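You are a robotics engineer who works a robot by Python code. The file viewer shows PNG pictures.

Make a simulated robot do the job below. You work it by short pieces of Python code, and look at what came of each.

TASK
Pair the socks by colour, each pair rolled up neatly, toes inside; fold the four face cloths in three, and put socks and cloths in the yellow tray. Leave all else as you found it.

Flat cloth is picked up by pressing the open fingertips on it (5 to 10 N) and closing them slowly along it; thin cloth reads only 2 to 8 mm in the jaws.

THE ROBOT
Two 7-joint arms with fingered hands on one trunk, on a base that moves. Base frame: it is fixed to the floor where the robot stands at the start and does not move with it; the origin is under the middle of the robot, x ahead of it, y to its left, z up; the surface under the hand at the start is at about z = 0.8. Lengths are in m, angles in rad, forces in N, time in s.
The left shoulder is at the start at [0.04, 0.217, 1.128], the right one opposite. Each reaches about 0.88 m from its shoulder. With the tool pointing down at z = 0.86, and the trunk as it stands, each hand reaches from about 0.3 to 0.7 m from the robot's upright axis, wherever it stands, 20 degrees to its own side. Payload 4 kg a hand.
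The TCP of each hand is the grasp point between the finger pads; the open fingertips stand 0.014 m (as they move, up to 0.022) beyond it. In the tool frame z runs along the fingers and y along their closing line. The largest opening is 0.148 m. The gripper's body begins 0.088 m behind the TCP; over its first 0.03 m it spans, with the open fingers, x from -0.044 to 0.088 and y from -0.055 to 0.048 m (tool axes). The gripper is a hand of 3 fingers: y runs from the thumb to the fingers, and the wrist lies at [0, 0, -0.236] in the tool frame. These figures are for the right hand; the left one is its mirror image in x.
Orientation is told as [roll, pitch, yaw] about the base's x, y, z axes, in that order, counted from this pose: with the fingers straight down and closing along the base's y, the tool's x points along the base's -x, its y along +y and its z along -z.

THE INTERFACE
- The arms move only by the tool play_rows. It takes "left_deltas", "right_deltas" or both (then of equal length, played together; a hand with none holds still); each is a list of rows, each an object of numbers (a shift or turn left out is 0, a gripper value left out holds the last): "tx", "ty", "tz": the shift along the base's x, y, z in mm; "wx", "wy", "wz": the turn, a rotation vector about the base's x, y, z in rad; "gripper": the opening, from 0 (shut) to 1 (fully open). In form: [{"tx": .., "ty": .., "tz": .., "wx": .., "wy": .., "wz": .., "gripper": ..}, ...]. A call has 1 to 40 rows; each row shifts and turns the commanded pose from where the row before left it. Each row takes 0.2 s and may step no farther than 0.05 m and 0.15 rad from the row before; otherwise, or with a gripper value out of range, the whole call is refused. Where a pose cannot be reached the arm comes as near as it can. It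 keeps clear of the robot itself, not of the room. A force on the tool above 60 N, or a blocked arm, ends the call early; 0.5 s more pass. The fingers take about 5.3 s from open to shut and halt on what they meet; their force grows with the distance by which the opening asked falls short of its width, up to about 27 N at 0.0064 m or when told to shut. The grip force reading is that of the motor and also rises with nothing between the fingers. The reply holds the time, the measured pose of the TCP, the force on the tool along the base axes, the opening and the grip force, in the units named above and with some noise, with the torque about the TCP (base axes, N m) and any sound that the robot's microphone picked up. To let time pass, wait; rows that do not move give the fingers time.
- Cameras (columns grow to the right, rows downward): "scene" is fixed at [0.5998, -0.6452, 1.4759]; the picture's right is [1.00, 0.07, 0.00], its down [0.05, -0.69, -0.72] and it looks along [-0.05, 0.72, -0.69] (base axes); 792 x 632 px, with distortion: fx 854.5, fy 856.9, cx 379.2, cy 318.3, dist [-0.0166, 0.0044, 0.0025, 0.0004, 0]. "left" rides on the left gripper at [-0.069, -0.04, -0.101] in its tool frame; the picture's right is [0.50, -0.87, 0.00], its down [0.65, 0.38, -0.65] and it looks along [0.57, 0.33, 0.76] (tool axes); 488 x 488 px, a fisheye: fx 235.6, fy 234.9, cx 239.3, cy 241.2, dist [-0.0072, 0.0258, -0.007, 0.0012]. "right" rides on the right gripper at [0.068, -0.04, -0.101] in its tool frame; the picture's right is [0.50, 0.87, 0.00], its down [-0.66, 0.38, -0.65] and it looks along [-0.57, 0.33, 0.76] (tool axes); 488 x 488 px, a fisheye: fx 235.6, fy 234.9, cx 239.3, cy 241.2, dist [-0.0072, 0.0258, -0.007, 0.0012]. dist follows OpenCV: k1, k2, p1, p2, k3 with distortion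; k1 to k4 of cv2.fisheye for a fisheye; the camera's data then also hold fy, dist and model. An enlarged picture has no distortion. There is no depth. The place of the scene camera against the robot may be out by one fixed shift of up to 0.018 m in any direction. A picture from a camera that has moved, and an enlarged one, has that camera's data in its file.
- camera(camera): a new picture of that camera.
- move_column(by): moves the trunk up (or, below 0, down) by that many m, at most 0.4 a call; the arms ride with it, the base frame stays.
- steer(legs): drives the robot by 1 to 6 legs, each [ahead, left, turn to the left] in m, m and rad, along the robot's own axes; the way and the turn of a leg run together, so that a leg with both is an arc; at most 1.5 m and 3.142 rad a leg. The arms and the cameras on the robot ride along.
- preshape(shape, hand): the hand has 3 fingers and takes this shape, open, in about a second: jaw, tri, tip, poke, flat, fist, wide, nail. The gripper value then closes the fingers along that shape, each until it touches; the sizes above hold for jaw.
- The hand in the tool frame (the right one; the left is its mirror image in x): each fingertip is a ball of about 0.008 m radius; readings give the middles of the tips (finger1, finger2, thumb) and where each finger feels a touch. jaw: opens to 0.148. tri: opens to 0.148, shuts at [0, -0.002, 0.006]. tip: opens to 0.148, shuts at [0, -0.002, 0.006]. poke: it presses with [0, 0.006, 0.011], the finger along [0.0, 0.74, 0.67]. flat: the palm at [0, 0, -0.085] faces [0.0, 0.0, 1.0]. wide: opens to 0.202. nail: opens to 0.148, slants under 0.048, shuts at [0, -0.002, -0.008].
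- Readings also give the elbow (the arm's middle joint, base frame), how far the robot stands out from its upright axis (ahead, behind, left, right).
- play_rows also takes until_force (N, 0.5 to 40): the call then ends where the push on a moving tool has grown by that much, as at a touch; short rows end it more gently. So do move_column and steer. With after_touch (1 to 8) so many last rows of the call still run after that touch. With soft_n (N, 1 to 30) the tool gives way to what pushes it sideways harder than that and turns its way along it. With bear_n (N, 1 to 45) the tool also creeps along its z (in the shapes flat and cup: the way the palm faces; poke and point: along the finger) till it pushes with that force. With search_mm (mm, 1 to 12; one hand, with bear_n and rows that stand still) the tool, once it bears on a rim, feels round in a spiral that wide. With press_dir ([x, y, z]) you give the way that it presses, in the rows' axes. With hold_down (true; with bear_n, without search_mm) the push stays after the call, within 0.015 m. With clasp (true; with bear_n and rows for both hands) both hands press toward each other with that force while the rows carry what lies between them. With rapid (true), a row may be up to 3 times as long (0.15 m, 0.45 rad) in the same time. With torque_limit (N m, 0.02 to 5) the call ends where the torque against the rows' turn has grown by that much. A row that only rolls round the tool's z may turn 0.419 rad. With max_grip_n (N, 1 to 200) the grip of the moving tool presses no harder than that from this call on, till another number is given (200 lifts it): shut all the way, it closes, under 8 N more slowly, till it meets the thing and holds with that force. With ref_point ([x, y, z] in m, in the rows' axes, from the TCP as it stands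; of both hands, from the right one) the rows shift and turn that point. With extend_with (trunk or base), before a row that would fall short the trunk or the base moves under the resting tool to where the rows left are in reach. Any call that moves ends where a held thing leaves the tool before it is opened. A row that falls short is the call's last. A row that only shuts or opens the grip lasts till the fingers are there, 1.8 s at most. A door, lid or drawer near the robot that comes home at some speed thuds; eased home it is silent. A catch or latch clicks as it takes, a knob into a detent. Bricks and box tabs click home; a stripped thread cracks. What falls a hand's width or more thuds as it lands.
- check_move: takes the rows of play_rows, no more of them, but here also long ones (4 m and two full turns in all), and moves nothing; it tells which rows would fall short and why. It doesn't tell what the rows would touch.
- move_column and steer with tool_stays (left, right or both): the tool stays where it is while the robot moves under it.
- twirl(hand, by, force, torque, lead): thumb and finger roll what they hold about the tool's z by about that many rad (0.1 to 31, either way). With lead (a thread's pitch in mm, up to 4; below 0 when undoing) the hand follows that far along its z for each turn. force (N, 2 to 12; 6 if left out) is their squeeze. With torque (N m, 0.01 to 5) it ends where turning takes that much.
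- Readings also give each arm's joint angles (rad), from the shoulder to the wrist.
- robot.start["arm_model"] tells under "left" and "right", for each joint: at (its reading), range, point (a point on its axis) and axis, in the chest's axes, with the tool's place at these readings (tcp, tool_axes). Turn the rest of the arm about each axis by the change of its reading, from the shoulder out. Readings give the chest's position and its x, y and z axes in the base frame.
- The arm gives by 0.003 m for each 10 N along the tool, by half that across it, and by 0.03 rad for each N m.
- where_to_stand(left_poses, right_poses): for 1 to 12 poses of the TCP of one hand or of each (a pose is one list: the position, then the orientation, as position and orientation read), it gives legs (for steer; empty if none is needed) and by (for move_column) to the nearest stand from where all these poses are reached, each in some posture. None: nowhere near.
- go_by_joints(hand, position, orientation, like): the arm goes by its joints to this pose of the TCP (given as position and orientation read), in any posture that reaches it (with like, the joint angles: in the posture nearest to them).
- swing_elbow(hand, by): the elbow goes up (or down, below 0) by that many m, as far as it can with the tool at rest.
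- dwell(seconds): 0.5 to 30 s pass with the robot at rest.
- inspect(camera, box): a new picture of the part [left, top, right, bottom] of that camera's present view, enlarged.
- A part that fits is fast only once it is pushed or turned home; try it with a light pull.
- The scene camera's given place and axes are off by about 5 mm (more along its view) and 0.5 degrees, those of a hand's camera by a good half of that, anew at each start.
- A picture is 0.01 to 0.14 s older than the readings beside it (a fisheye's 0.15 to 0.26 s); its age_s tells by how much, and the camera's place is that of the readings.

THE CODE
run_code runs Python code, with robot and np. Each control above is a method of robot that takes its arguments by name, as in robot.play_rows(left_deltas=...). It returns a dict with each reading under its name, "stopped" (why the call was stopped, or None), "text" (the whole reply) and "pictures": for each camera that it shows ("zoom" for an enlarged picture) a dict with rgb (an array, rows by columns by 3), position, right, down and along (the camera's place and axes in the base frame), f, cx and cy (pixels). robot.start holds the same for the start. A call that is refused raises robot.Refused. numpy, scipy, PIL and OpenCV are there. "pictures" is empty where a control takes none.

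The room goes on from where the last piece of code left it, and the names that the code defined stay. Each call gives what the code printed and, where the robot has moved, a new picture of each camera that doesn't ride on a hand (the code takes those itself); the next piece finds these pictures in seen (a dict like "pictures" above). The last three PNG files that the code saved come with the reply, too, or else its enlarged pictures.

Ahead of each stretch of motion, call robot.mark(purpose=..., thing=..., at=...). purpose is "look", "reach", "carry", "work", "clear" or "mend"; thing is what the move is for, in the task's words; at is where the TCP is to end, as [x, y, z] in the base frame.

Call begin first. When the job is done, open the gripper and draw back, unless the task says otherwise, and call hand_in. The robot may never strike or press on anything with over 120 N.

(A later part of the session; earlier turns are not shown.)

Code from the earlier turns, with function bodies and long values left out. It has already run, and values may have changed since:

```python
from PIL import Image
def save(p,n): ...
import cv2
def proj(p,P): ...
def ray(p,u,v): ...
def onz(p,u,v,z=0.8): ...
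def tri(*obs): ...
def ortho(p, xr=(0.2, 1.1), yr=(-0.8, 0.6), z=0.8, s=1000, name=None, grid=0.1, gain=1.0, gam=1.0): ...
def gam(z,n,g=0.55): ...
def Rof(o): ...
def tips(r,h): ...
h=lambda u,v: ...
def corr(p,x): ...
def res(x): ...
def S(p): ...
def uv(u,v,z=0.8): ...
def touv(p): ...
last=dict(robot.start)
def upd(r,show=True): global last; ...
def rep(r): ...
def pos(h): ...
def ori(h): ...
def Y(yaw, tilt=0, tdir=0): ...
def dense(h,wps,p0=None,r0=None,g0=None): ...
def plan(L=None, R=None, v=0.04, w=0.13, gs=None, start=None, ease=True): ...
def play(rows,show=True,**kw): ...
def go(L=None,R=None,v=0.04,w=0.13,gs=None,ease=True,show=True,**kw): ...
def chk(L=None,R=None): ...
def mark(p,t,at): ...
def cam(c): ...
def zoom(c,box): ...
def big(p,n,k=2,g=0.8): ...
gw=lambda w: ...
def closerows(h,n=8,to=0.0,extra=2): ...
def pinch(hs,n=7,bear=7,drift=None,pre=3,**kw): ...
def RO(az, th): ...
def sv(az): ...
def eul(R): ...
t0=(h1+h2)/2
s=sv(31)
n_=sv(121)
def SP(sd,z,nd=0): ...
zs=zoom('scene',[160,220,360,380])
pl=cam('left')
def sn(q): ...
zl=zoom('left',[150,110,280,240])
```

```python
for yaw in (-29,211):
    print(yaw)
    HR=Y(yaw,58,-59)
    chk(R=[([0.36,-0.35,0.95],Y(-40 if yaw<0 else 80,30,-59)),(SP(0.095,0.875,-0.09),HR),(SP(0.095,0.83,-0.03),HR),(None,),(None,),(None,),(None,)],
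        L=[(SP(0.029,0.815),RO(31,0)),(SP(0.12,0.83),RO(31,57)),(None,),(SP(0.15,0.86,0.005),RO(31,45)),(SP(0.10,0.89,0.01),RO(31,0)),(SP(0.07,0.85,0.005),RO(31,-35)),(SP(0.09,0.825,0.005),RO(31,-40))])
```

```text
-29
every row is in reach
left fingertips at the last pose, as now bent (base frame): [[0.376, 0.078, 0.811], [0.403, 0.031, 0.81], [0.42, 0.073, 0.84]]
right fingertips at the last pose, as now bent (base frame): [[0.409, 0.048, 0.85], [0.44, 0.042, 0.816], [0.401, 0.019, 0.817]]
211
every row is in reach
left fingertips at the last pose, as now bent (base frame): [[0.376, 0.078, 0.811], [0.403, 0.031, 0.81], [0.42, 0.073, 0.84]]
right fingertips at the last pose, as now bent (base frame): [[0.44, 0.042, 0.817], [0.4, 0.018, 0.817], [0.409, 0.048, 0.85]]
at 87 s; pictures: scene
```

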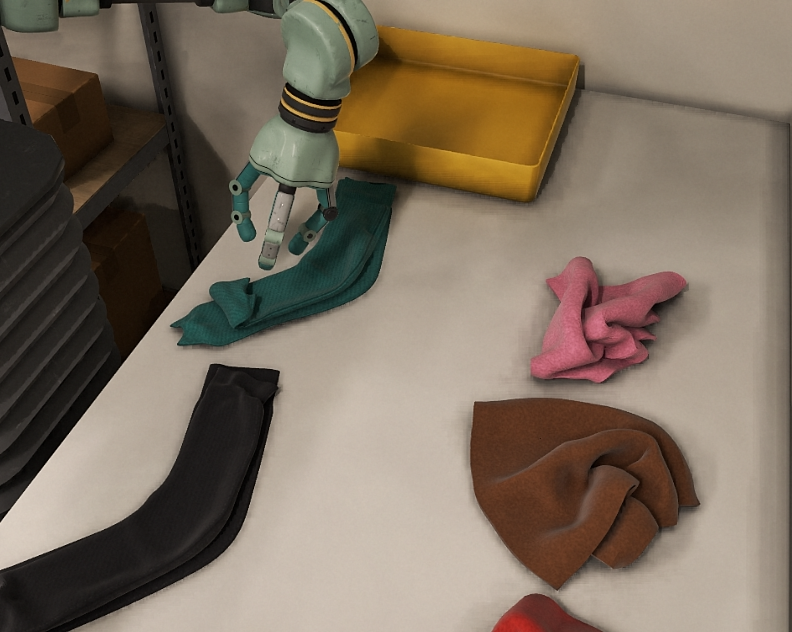

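```python
HR=Y(-29,58,-59)
mark('mend','teal socks',SP(0.027,0.816))
go(L=[(SP(0.05,0.88),RO(31,5)),(SP(0.027,0.848),RO(31,0),gw(0.028)),(SP(0.027,0.823),)],
   R=[([0.38,-0.36,0.96],Y(-40,30,-59),0.1),(SP(0.095,0.89,-0.17),HR,0.0),(SP(0.095,0.87,-0.14),)],v=[0.045,0.04,0.015],show=False)
play({'left_deltas':[dict(tz=-3)]*5},until_force=4,show=False)
pinch(['left'],drift={'left':(0.004*s[0],0.004*s[1])})
big(cam('right'),'a.png',g=0.6);big(zoom('left',[170,130,340,300]),'c.png',g=0.6)
```

```text
t=96.4 stop=None
 l p=[0.3477, 0.0231, 0.8131] o=[0.0, 0.0, 2.1] F=[-2.3, -2.1, 6.7] w=0.0141 gf=27.6
 r p=[0.4764, -0.0629, 0.8701] o=[0.67, 0.83, -0.21] F=[-1.2, -1.7, -3.0] w=0.0000 gf=3.1 | left joints allow a turn about the tool's z of: [5.585, -1.396]
at 96 s; pictures: scene, a.png, c.png
```

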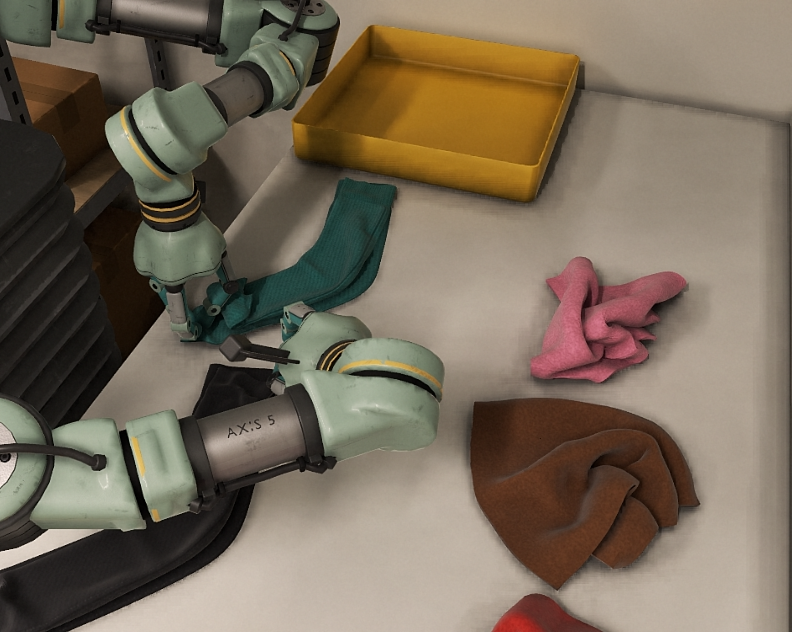

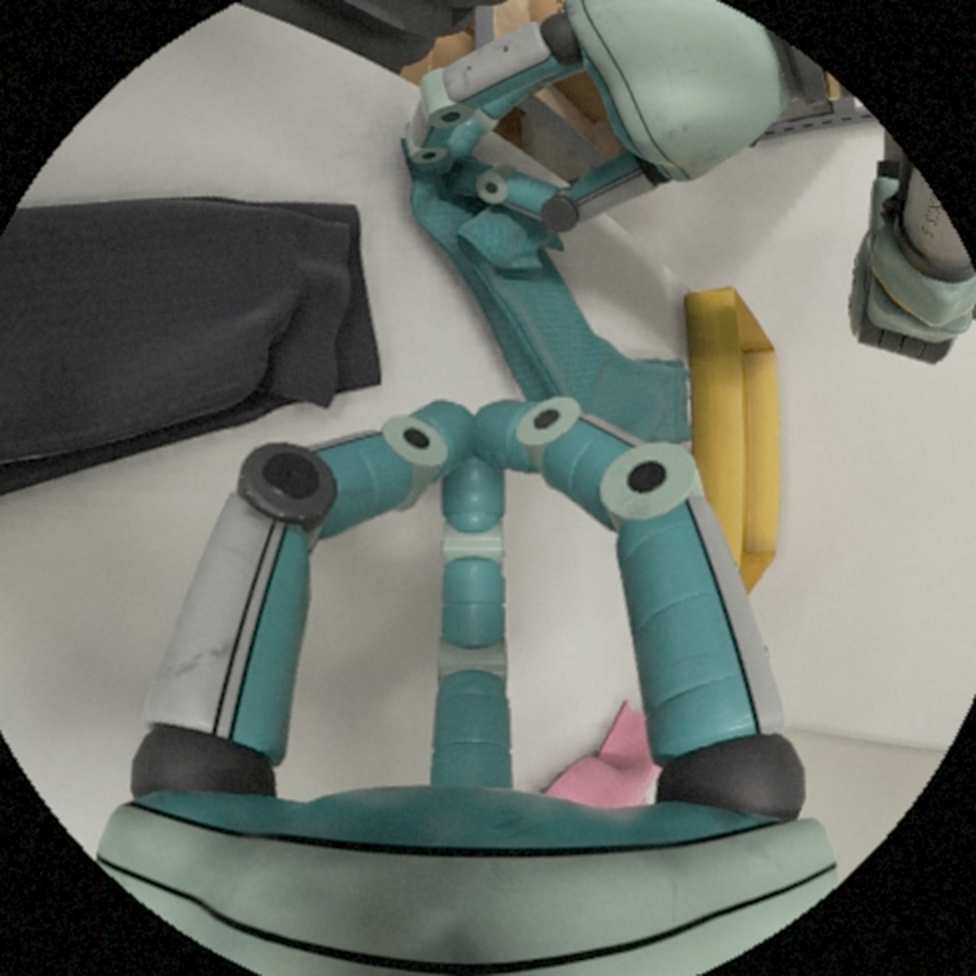

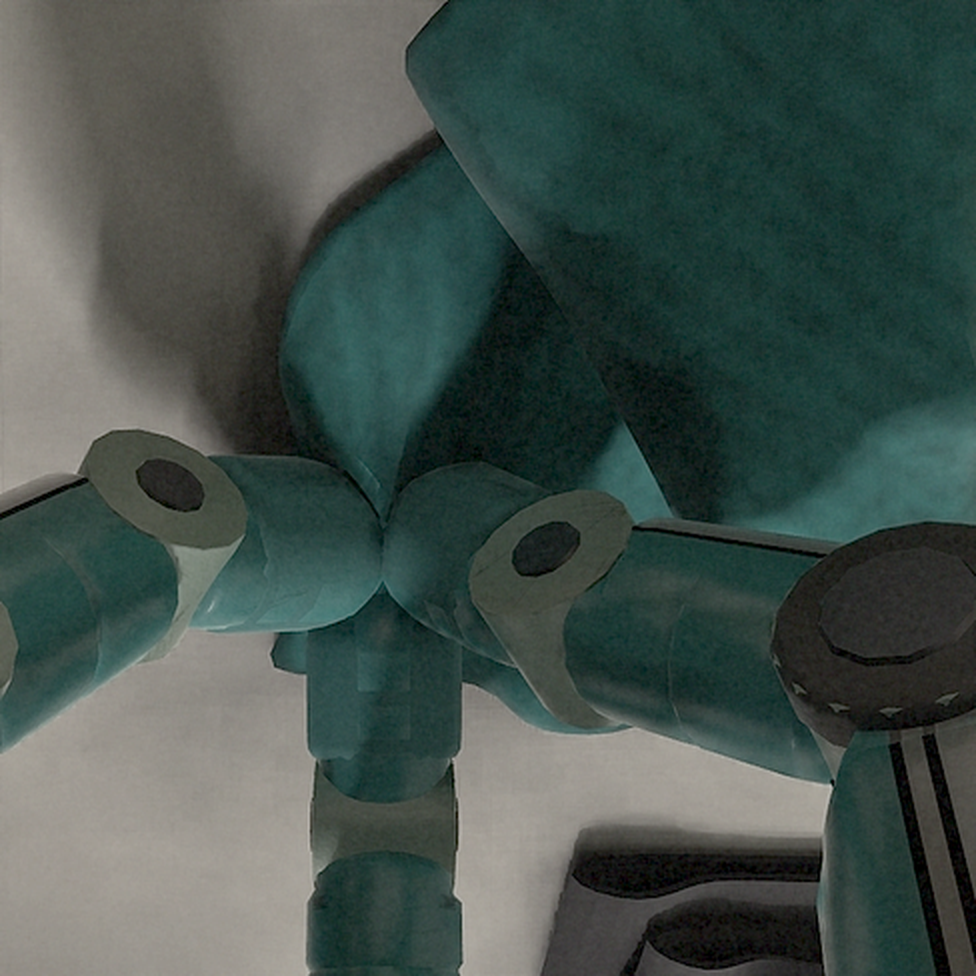

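```python
mark('work','teal socks',SP(0.122,0.832))
go(L=[(SP(0.04,0.843),RO(31,12)),(SP(0.07,0.856),RO(31,38)),(SP(0.104,0.848),RO(31,54)),(SP(0.124,0.833,0.003),RO(31,57))],v=0.013,w=0.11)
def up(p,n,k=2,g=0.6,roll=True):
    # turn the picture so that world up is up
    im=(255*(p['rgb']/255.)**g).astype(np.uint8)
    I=Image.fromarray(im).resize((int(im.shape[1]*k),int(im.shape[0]*k)),Image.LANCZOS)
    H,W=im.shape[:2];d=ray(p,W/2,H/2);X=np.asarray(p['position'])+0.2*d
    a=proj(p,np.array([X,X+[0,0,0.005]]));dv=a[1]-a[0]
    I.rotate(np.degrees(np.arctan2(dv[0],-dv[1])),Image.BICUBIC).save(n)
def zat(c,X,size,base=None):
    b=base or cam(c);u,v=proj(b,np.asarray(X,float)[None])[0]
    H,W=b['rgb'].shape[:2];d=np.linalg.norm(np.asarray(X)-b['position']);r=b['f']*size/2/d
    ru=r*W/H
    u=np.clip(u,ru,W-ru);v=np.clip(v,r,H-r)
    return zoom(c,[max(0,u-ru),max(0,v-r),min(W,u+ru),min(H,v+r)])
zr=zat('right',SP(0.11,0.825),0.13);up(zr,'a.png');zs=zat('scene',SP(0.11,0.825),0.15);big(zs,'b.png',1,0.6)
```

```text
t=99.6 stop=None
 l p=[0.427, 0.0749, 0.8305] o=[0.99, 0.0, 2.11] F=[1.6, -1.6, -0.4] w=0.0137 gf=27.5
 r p=[0.4767, -0.0623, 0.8702] o=[0.67, 0.83, -0.21] F=[-1.2, -1.2, -3.1] w=0.0000 gf=3.1 | left joints allow a turn about the tool's z of: [3.665, -2.269]
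at 100 s; pictures: scene, a.png, b.png
```

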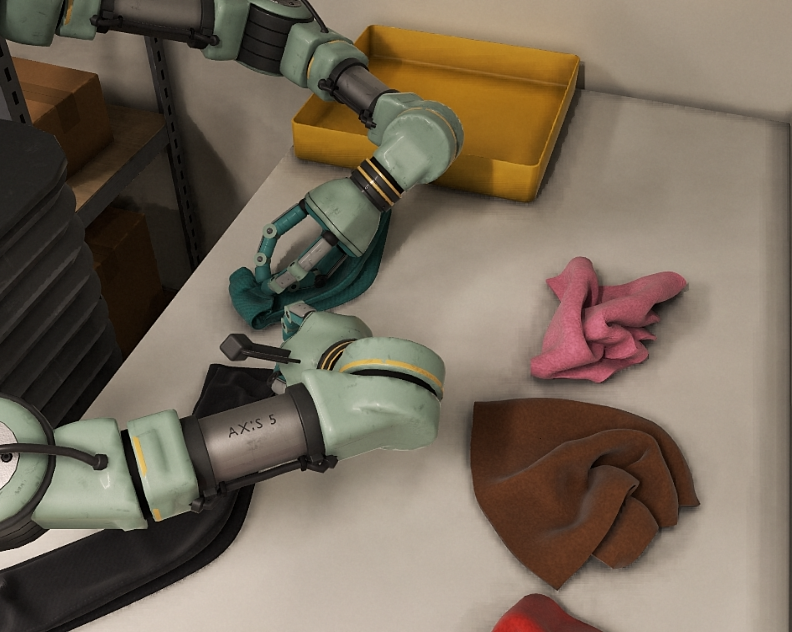

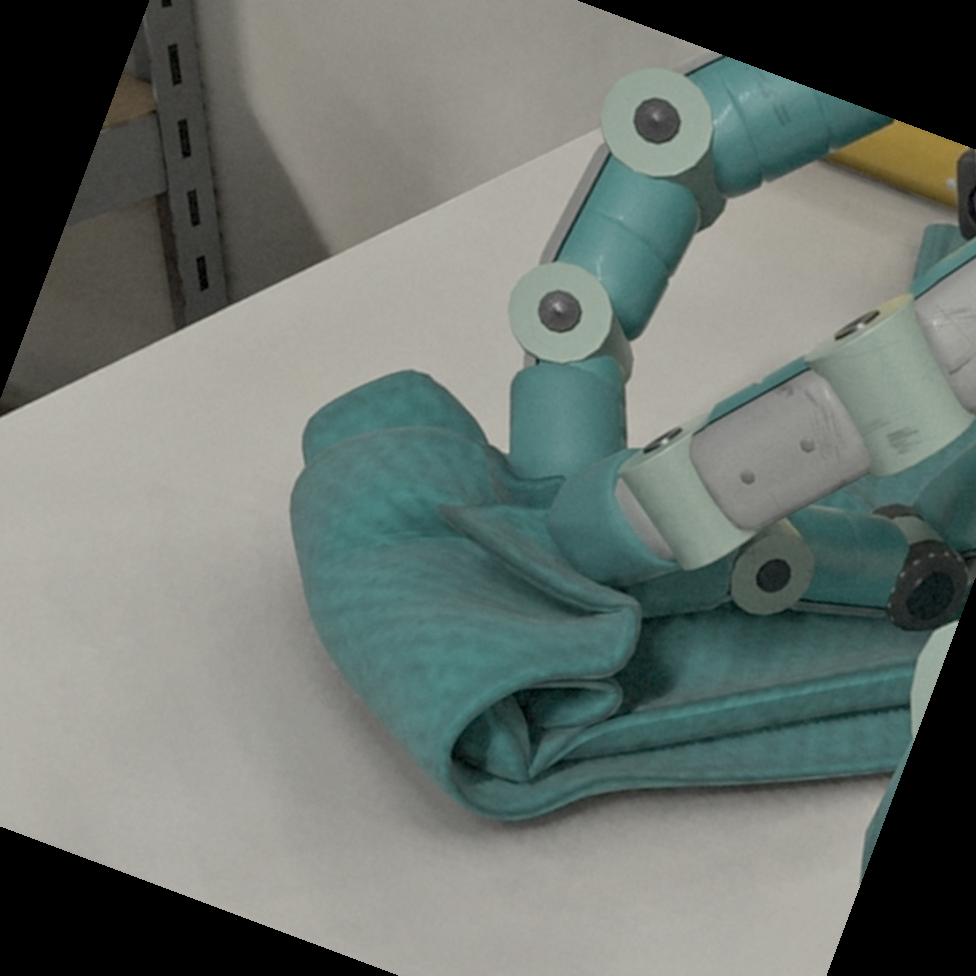

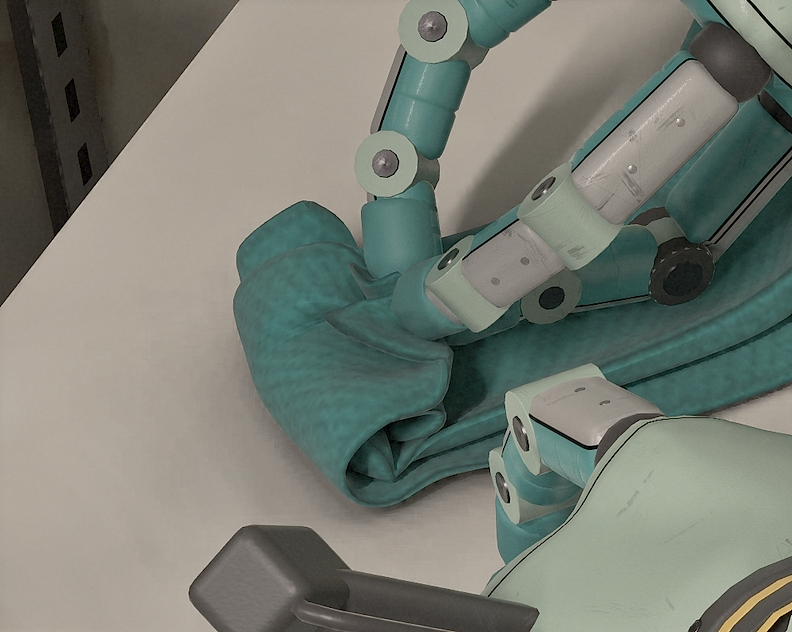

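```python
def unrot(p,x,y,k=2):
    H,W=p['rgb'].shape[:2];d=ray(p,W/2,H/2);X=np.asarray(p['position'])+0.2*d
    a=proj(p,np.array([X,X+[0,0,0.005]]));dv=a[1]-a[0];an=np.arctan2(dv[0],-dv[1])
    cx,cy=W*k/2,H*k/2;dx,dy=x-cx,y-cy
    u=cx+dx*np.cos(an)-dy*np.sin(an);v=cy+dx*np.sin(an)+dy*np.cos(an)
    return (u+0.5)/k-0.5,(v+0.5)/k-0.5
for a,b in [((325,318),(442,510)),((445,395),(628,665)),((346,470),(450,755)),((385,505),(510,820)),((305,202),(412,372)),((385,163),(560,310)),((550,298),(772,575)),((397,478),(530,778))]:
    X,e=tri((zs,*a),(zr,*unrot(zr,*b)));print(sn(X),np.round(e,4))
print([sn(t) for t in tips(last,'left')])
```

```text
[ 0.0907 -0.0067  0.8388] [0.0002 0.0002]
[ 0.1096 -0.0307  0.826 ] [0.0001 0.0001]
[ 0.0838 -0.0296  0.8126] [0.0003 0.0003]
[ 0.09   -0.0365  0.8044] [0.0001 0.0001]
[0.1007 0.0356 0.8381] [0.0011 0.0011]
[0.117  0.0178 0.857 ] [0.0004 0.0004]
[ 0.1447 -0.009   0.8246] [0.0004 0.0004]
[ 0.0942 -0.034   0.8094] [0.0005 0.0005]
[array([0.1205, 0.0123, 0.8326]), array([ 0.1205, -0.0033,  0.8312]), array([0.127 , 0.004 , 0.8214])]
at 100 s; pictures: none, as the robot has not moved
```

```python
mark('work','teal socks',SP(0.097,0.829,-0.028))
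go(R=[(SP(0.096,0.855,-0.05),),(SP(0.096,0.843,-0.031),),(SP(0.097,0.829,-0.028),)],v=[0.025,0.01,0.006])
mark('clear','teal socks',SP(0.11,0.89,0.01))
go(L=[(SP(0.128,0.838,0.004),None,gw(0.018))],v=0.004,gs=0.05,ease=False,show=False)
go(L=[(SP(0.158,0.85,0.008),RO(31,52)),(SP(0.12,0.89,0.02),RO(31,10),gw(0.04)),(SP(0.07,0.875,0.012),RO(31,-25),gw(0.046))],v=0.018)
zr=zat('right',SP(0.11,0.825),0.15);up(zr,'a.png');zl=zat('left',SP(0.11,0.825),0.14);big(zl,'b.png',g=0.6);zs=zat('scene',SP(0.11,0.825),0.15);big(zs,'c.png',1,0.6)
```

```text
t=103.1 stop=None
 l p=[0.4274, 0.0746, 0.8302] o=[0.99, -0.0, 2.11] F=[0.6, -1.1, -0.1] w=0.0137 gf=27.6
 r p=[0.4189, 0.0331, 0.8292] o=[0.67, 0.83, -0.21] F=[-2.7, -2.1, -2.5] w=0.0000 gf=27.2 | right joints allow a turn about the tool's z of: [0.698, -5.236]
t=107.7 stop=None
 l p=[0.3759, 0.0531, 0.8754] o=[-0.44, 0.0, 2.12] F=[0.2, 0.5, -0.4] w=0.0448 gf=0.0
 r p=[0.4187, 0.0327, 0.8292] o=[0.67, 0.83, -0.21] F=[-2.1, -2.4, -2.9] w=0.0000 gf=27.1 | left joints allow a turn about the tool's z of: [5.934, -1.047]
at 108 s; pictures: scene, a.png, b.png, c.png
```

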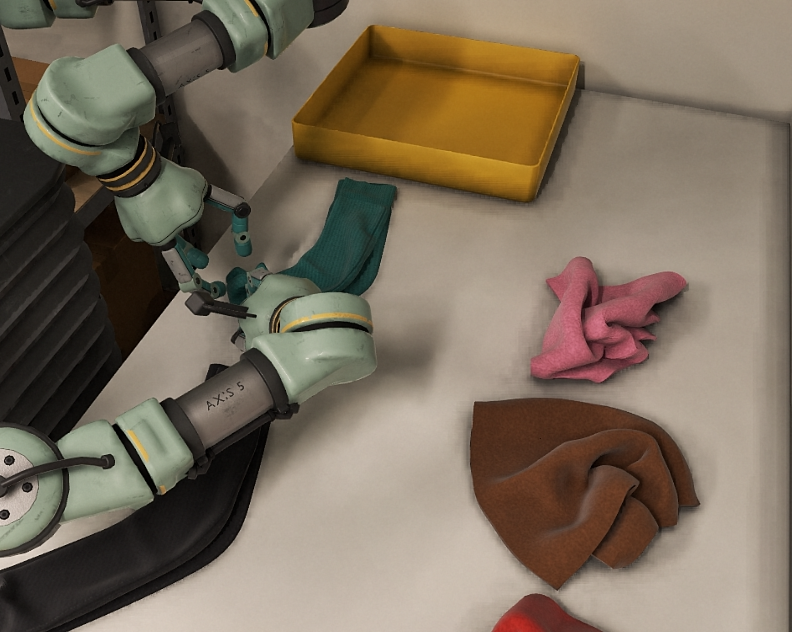

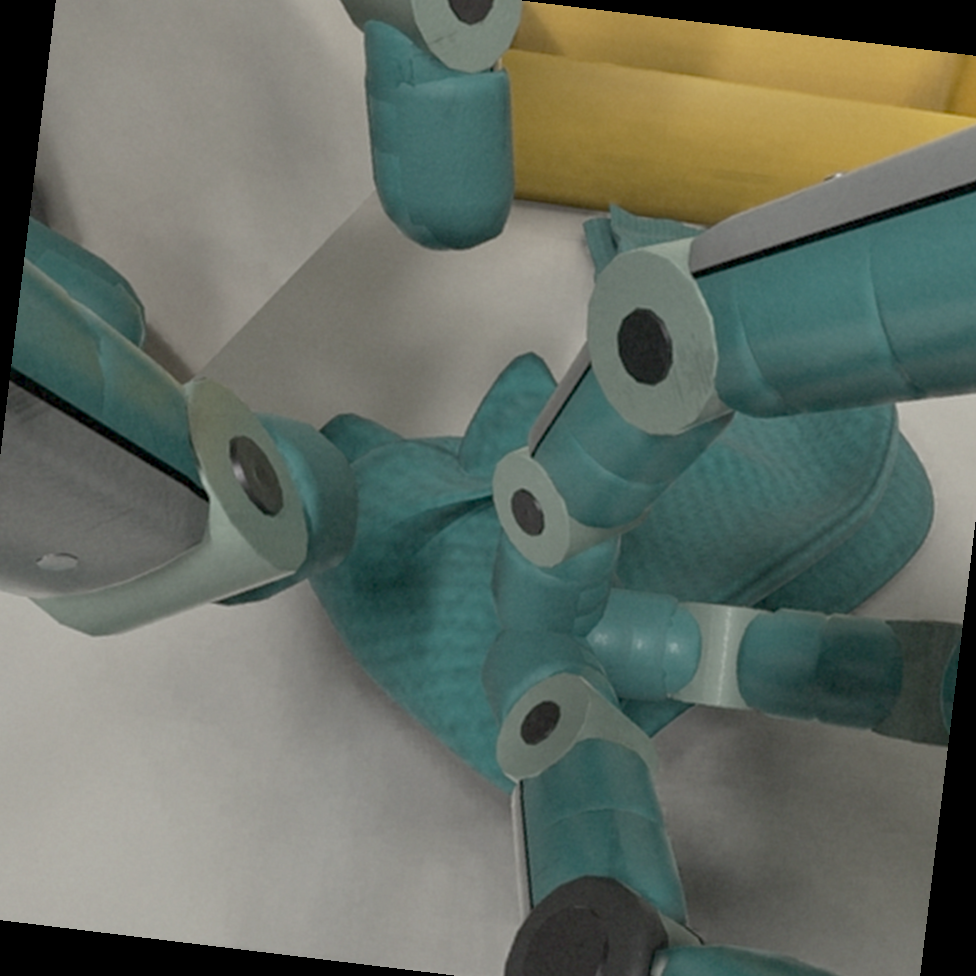

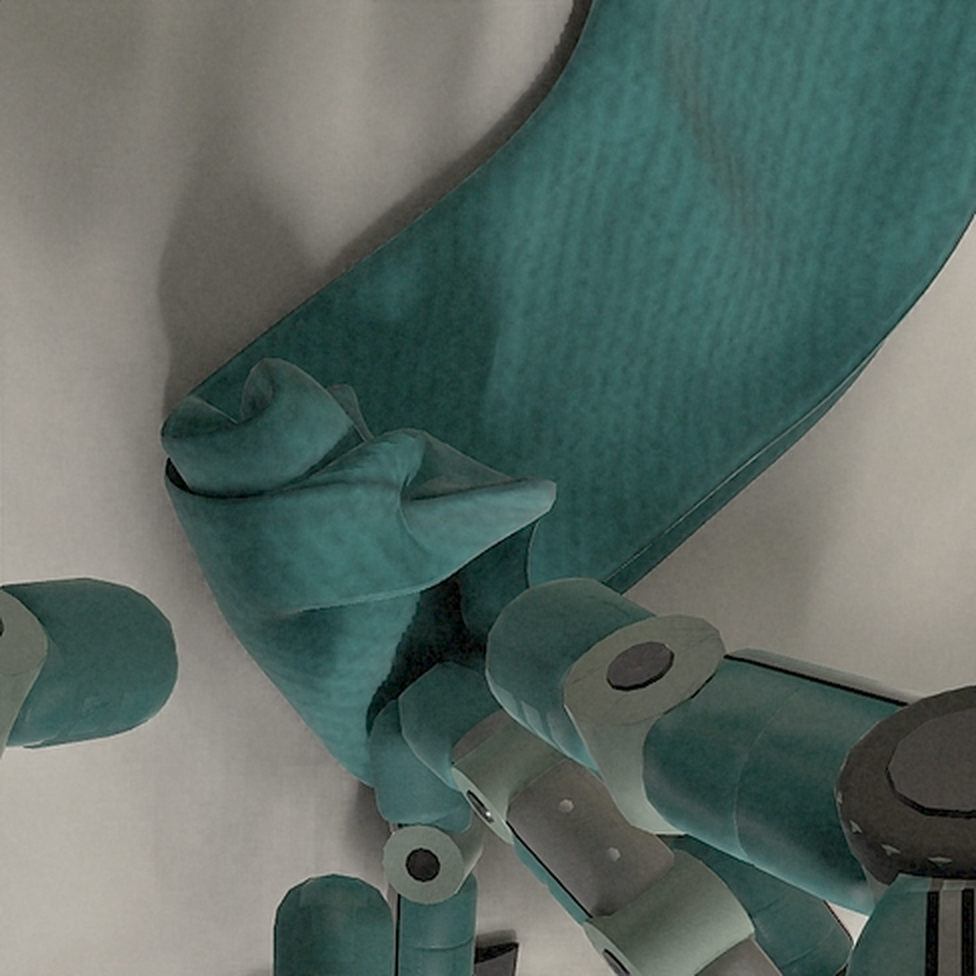

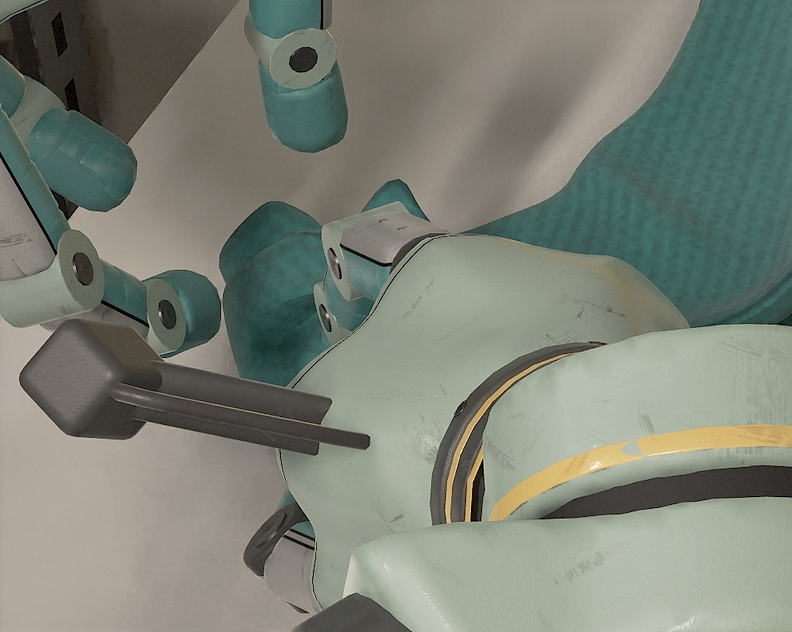

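```python
def lortho(p,o,az,sr,nr,z,name,sc=4500,grid=0.02,g=0.6,pts=()):
    e1=sv(az);e2=sv(az+90)
    a=np.arange(sr[0],sr[1],1/sc);b=np.arange(nr[1],nr[0],-1/sc);A,B=np.meshgrid(a,b)
    P=np.array([o[0],o[1],z])+A[...,None]*e1+B[...,None]*e2
    q=proj(p,P).astype(np.float32)
    im=cv2.remap(np.ascontiguousarray(p['rgb']),q[...,0],q[...,1],cv2.INTER_CUBIC);im=(255*(im/255.)**g).astype(np.uint8)
    ov=im.copy()
    gx=np.arange(np.ceil(sr[0]/grid-1e-6)*grid,sr[1],grid);gy=np.arange(np.ceil(nr[0]/grid-1e-6)*grid,nr[1],grid)
    for x in gx: cv2.line(ov,(int((x-sr[0])*sc),0),(int((x-sr[0])*sc),im.shape[0]),(255,255,0),1)
    for y in gy: cv2.line(ov,(0,int((nr[1]-y)*sc)),(im.shape[1],int((nr[1]-y)*sc)),(255,255,0),1)
    im=cv2.addWeighted(ov,0.3,im,0.7,0)
    for x in gx: cv2.putText(im,'%.2f'%x,(int((x-sr[0])*sc)+2,12),0,0.4,(255,0,0),1)
    for y in gy: cv2.putText(im,'%.2f'%y,(2,int((nr[1]-y)*sc)-2),0,0.4,(255,0,0),1)
    for X in pts:
        d=np.asarray(X)-np.array([o[0],o[1],0]);cv2.circle(im,(int((d@e1-sr[0])*sc),int((nr[1]-d@e2)*sc)),int(0.008*sc),(255,0,255),1)
    if name: Image.fromarray(im).save(name)
    return im
lortho(zl,t0,31,(0.03,0.22),(-0.07,0.1),0.825,'a.png')
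print(sn(zl['position']),sn(zr['position']))
X,e=tri((zs,397,180),(zl,*h(553,490)));print(sn(X),e)
X,e=tri((zs,272,202),(zl,*h(268,360)));print(sn(X),e)
```

```text
[0.0613 0.0808 0.9844] [ 0.0275 -0.0932  0.9168]
[0.1192 0.0148 0.8534] [np.float64(0.00037721481323571744), np.float64(0.00037721481323564165)]
[0.0979 0.0472 0.8313] [np.float64(0.0010483211915726732), np.float64(0.0010483211915727274)]
at 108 s; pictures: a.png
```

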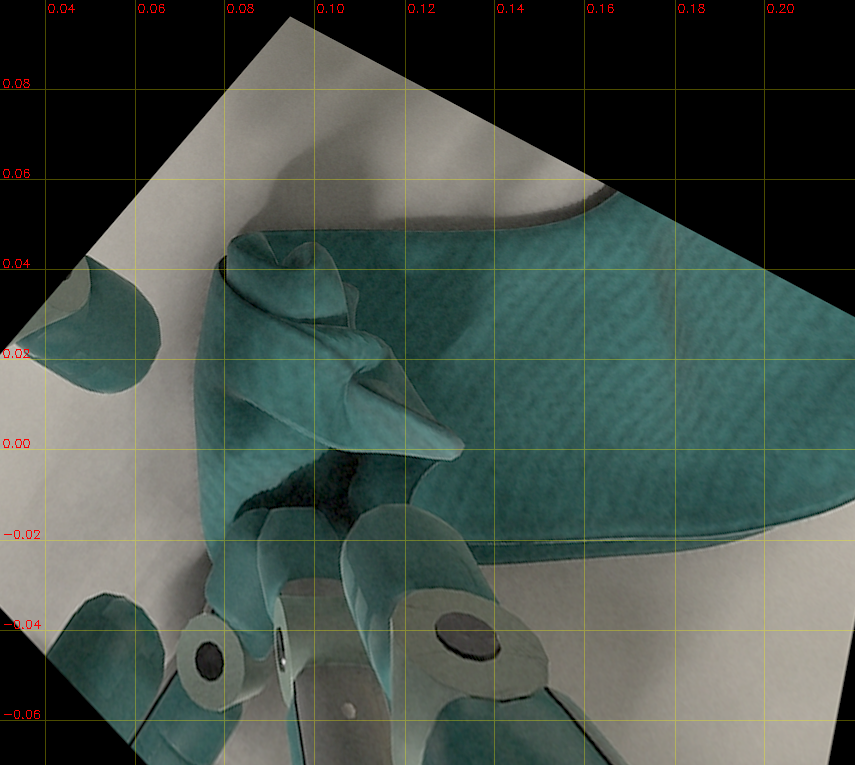

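```python
mark('reach','teal socks',SP(0.092,0.819,0.008))
go(L=[(SP(0.066,0.85,0.010),RO(31,-38),gw(0.042)),(SP(0.075,0.8245,0.009),RO(31,-40))],v=0.012)
print([sn(t) for t in tips(last,'left')])
zr=zat('right',SP(0.10,0.825),0.15);up(zr,'a.png')
go(L=[(SP(0.092,0.8195,0.008),None,gw(0.010))],v=0.003,gs=0.035,ease=False)
print([sn(t) for t in tips(last,'left')])
zr=zat('right',SP(0.10,0.825),0.15);up(zr,'b.png');zl=zat('left',SP(0.11,0.825),0.12);big(zl,'c.png',g=0.6)
```

```text
t=109.5 stop=None
 l p=[0.3809, 0.0536, 0.8246] o=[-0.7, -0.0, 2.11] F=[-0.7, 0.7, -1.1] w=0.0423 gf=0.1
 r p=[0.4188, 0.033, 0.8292] o=[0.67, 0.83, -0.21] F=[-1.6, -2.6, -3.5] w=0.0000 gf=26.8 | left joints allow a turn about the tool's z of: [5.934, -0.698]
[array([0.0673, 0.0341, 0.8115]), array([ 0.0667, -0.0152,  0.8104]), array([0.0997, 0.0091, 0.8379])]
t=111.7 stop=None
 l p=[0.397, 0.0615, 0.82] o=[-0.7, -0.0, 2.11] F=[-1.9, 0.3, -0.7] w=0.0162 gf=26.5
 r p=[0.4189, 0.033, 0.8291] o=[0.67, 0.83, -0.21] F=[-1.5, -2.4, -3.8] w=0.0000 gf=27.2 | left joints allow a turn about the tool's z of: [5.76, -0.698]
[array([0.09  , 0.0152, 0.8168]), array([0.0905, 0.0017, 0.8171]), array([0.1002, 0.0079, 0.8236])]
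at 112 s; pictures: scene, a.png, b.png, c.png
```

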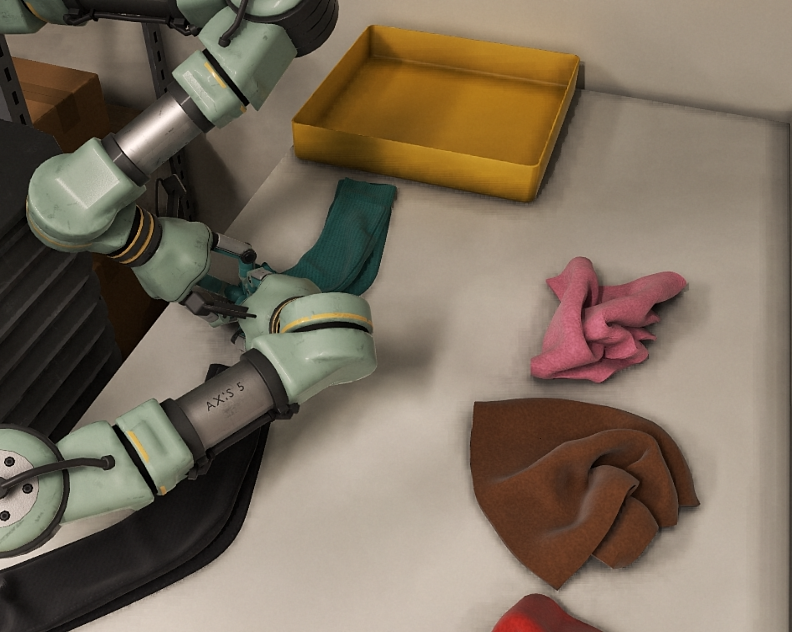

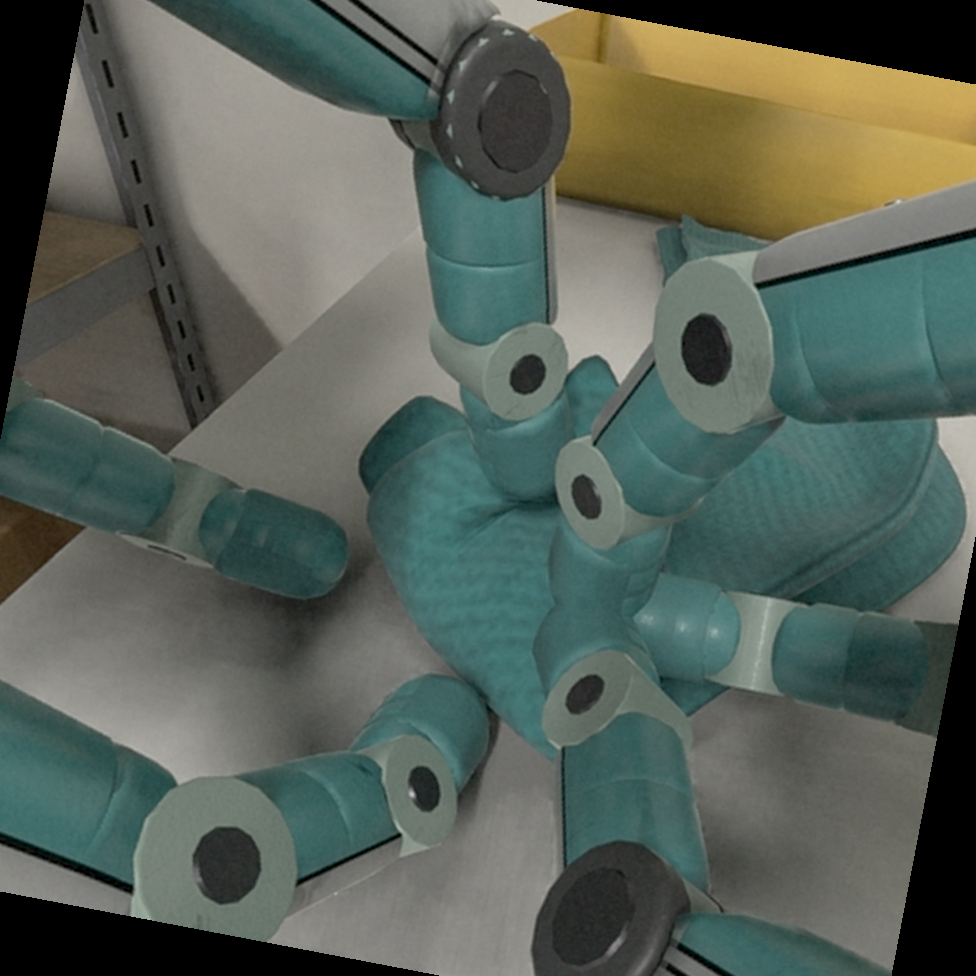

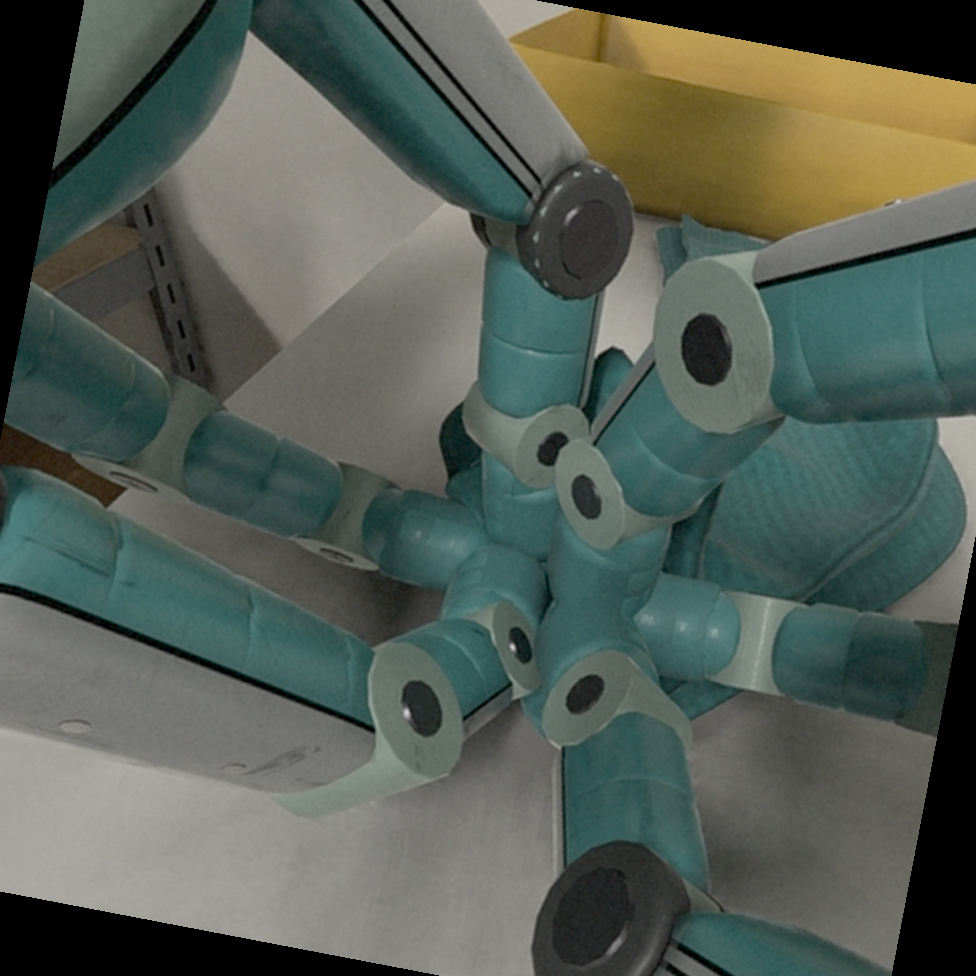

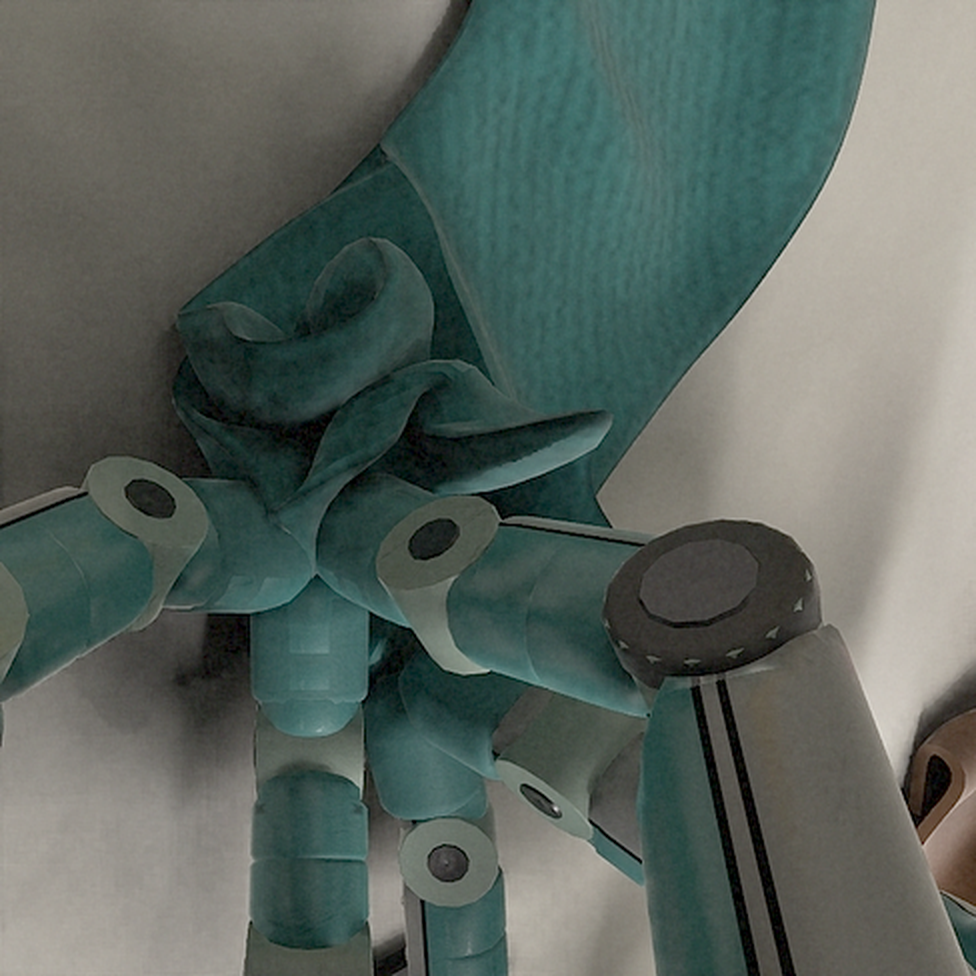

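```python
mark('work','teal socks',SP(0.175,0.835,0.008))
go(R=[(SP(0.099,0.845,-0.04),),(SP(0.13,0.86,-0.10),)],v=0.02,show=False)
go(L=[(SP(0.103,0.84,0.008),RO(31,-5)),(SP(0.132,0.853,0.008),RO(31,30)),(SP(0.165,0.848,0.008),RO(32,55))],v=0.012,w=0.13)
zr=zat('right',SP(0.15,0.825),0.16);up(zr,'a.png');zl=zat('left',SP(0.15,0.825),0.14);big(zl,'b.png',g=0.6);zs=zat('scene',SP(0.15,0.825),0.15);big(zs,'c.png',1,0.6)
```

```text
t=118.3 stop=None
 l p=[0.4602, 0.1004, 0.8474] o=[0.96, 0.0, 2.13] F=[1.4, -1.2, -0.7] w=0.0057 gf=0.5
 r p=[0.4857, -0.0107, 0.8603] o=[0.67, 0.83, -0.21] F=[-2.1, -2.1, -3.9] w=0.0000 gf=2.4 | left joints allow a turn about the tool's z of: [3.491, -2.443]
at 119 s; pictures: scene, a.png, b.png, c.png
```

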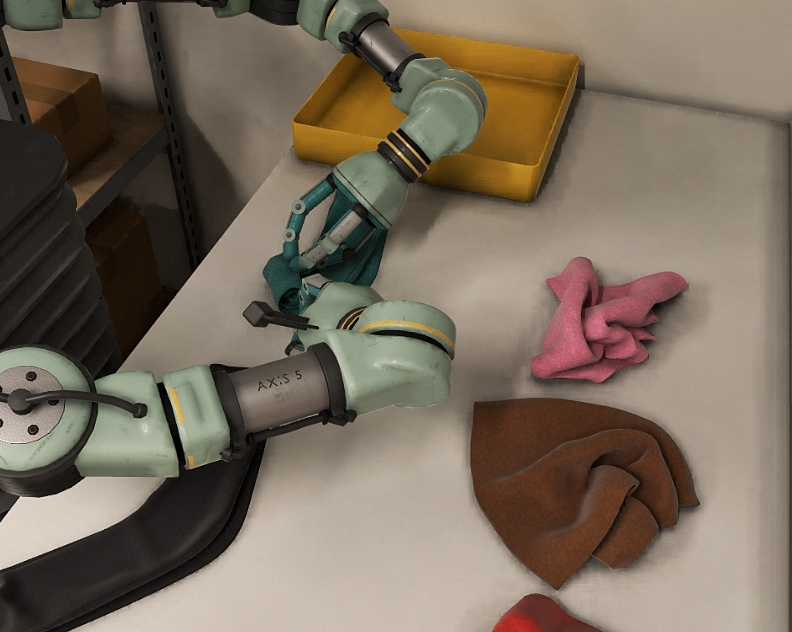

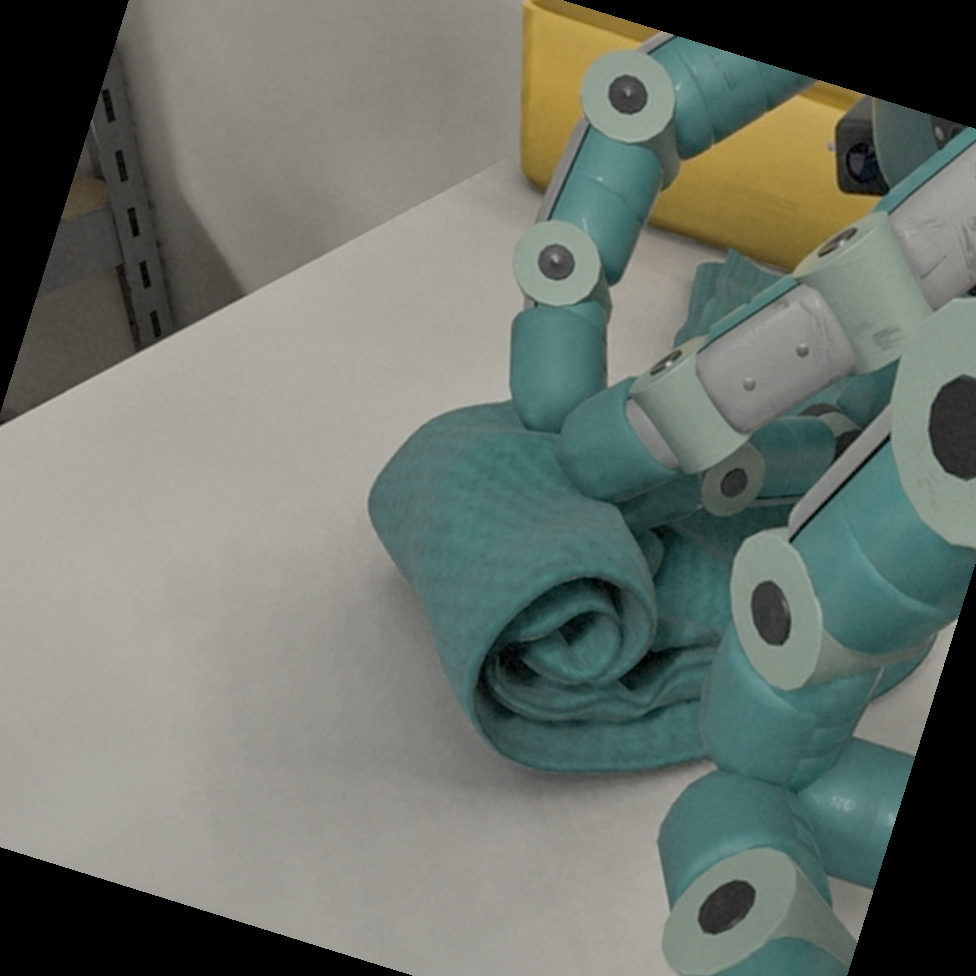

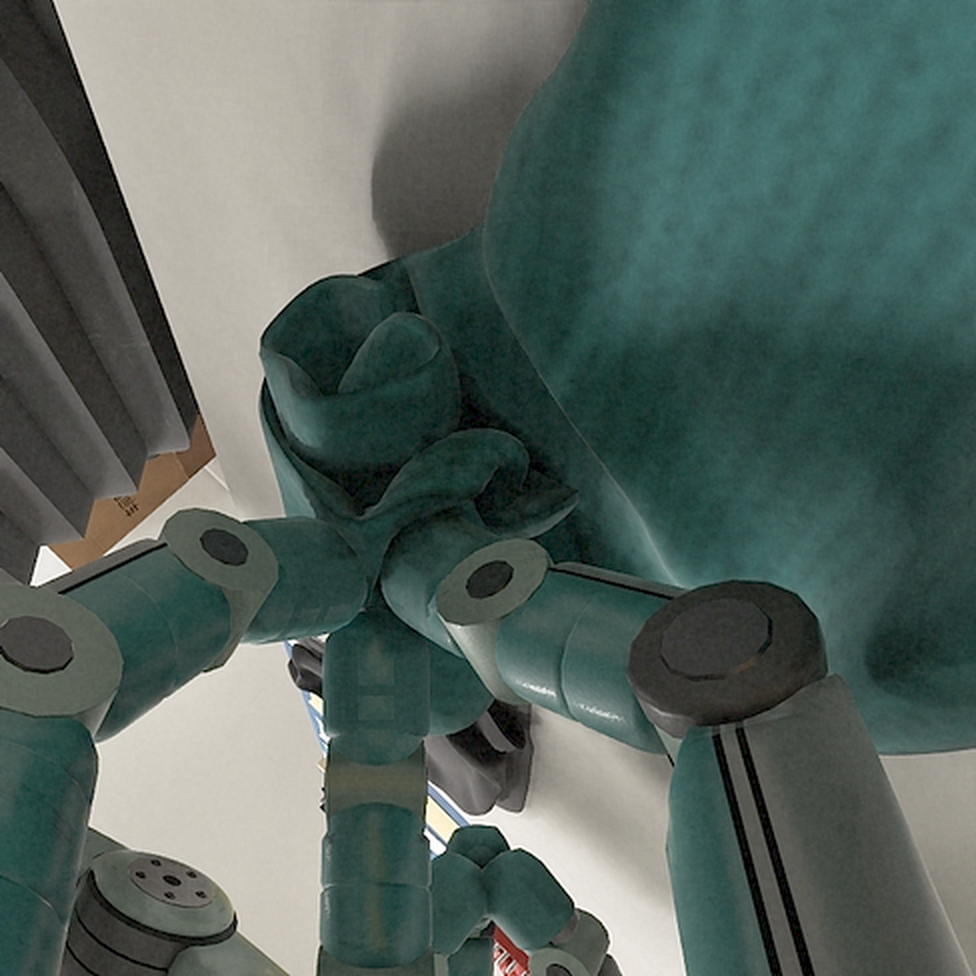

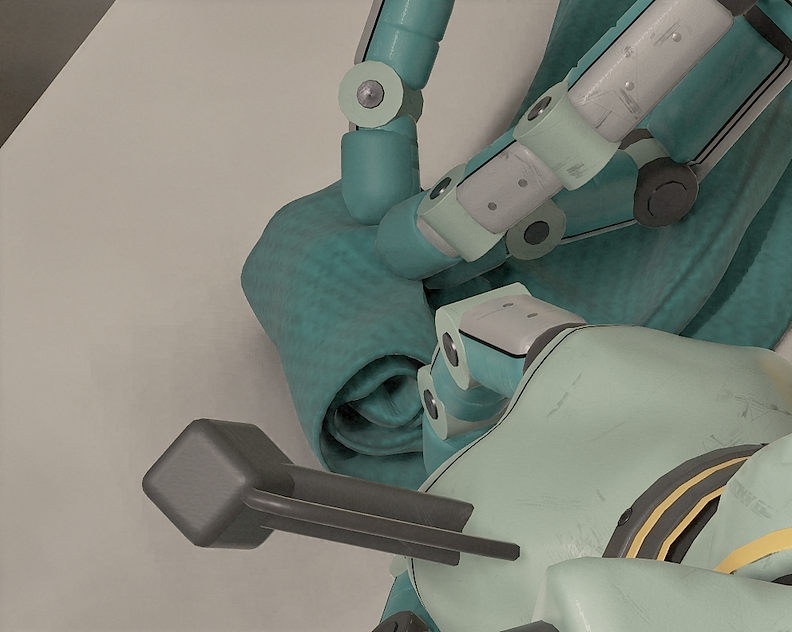

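```python
mark('work','teal socks',SP(0.185,0.836,0.012))
go(L=[(SP(0.186,0.837,0.013),RO(42,57),0.0)],v=0.007,w=0.06,ease=False)
zr=zat('right',SP(0.16,0.825),0.16);up(zr,'a.png');zl=zat('left',SP(0.16,0.825),0.16);big(zl,'b.png',g=0.6);zs=zat('scene',SP(0.16,0.825),0.15);big(zs,'c.png',1,0.6)
```

```text
t=120.1 stop=None
 l p=[0.4745, 0.1144, 0.8371] o=[1.0, -0.01, 2.31] F=[0.9, -1.0, -0.1] w=0.0000 gf=27.1
 r p=[0.4857, -0.0106, 0.8602] o=[0.67, 0.83, -0.21] F=[-2.3, -2.2, -3.6] w=0.0000 gf=2.8 | left joints allow a turn about the tool's z of: [3.665, -2.443]
at 121 s; pictures: scene, a.png, b.png, c.png
```

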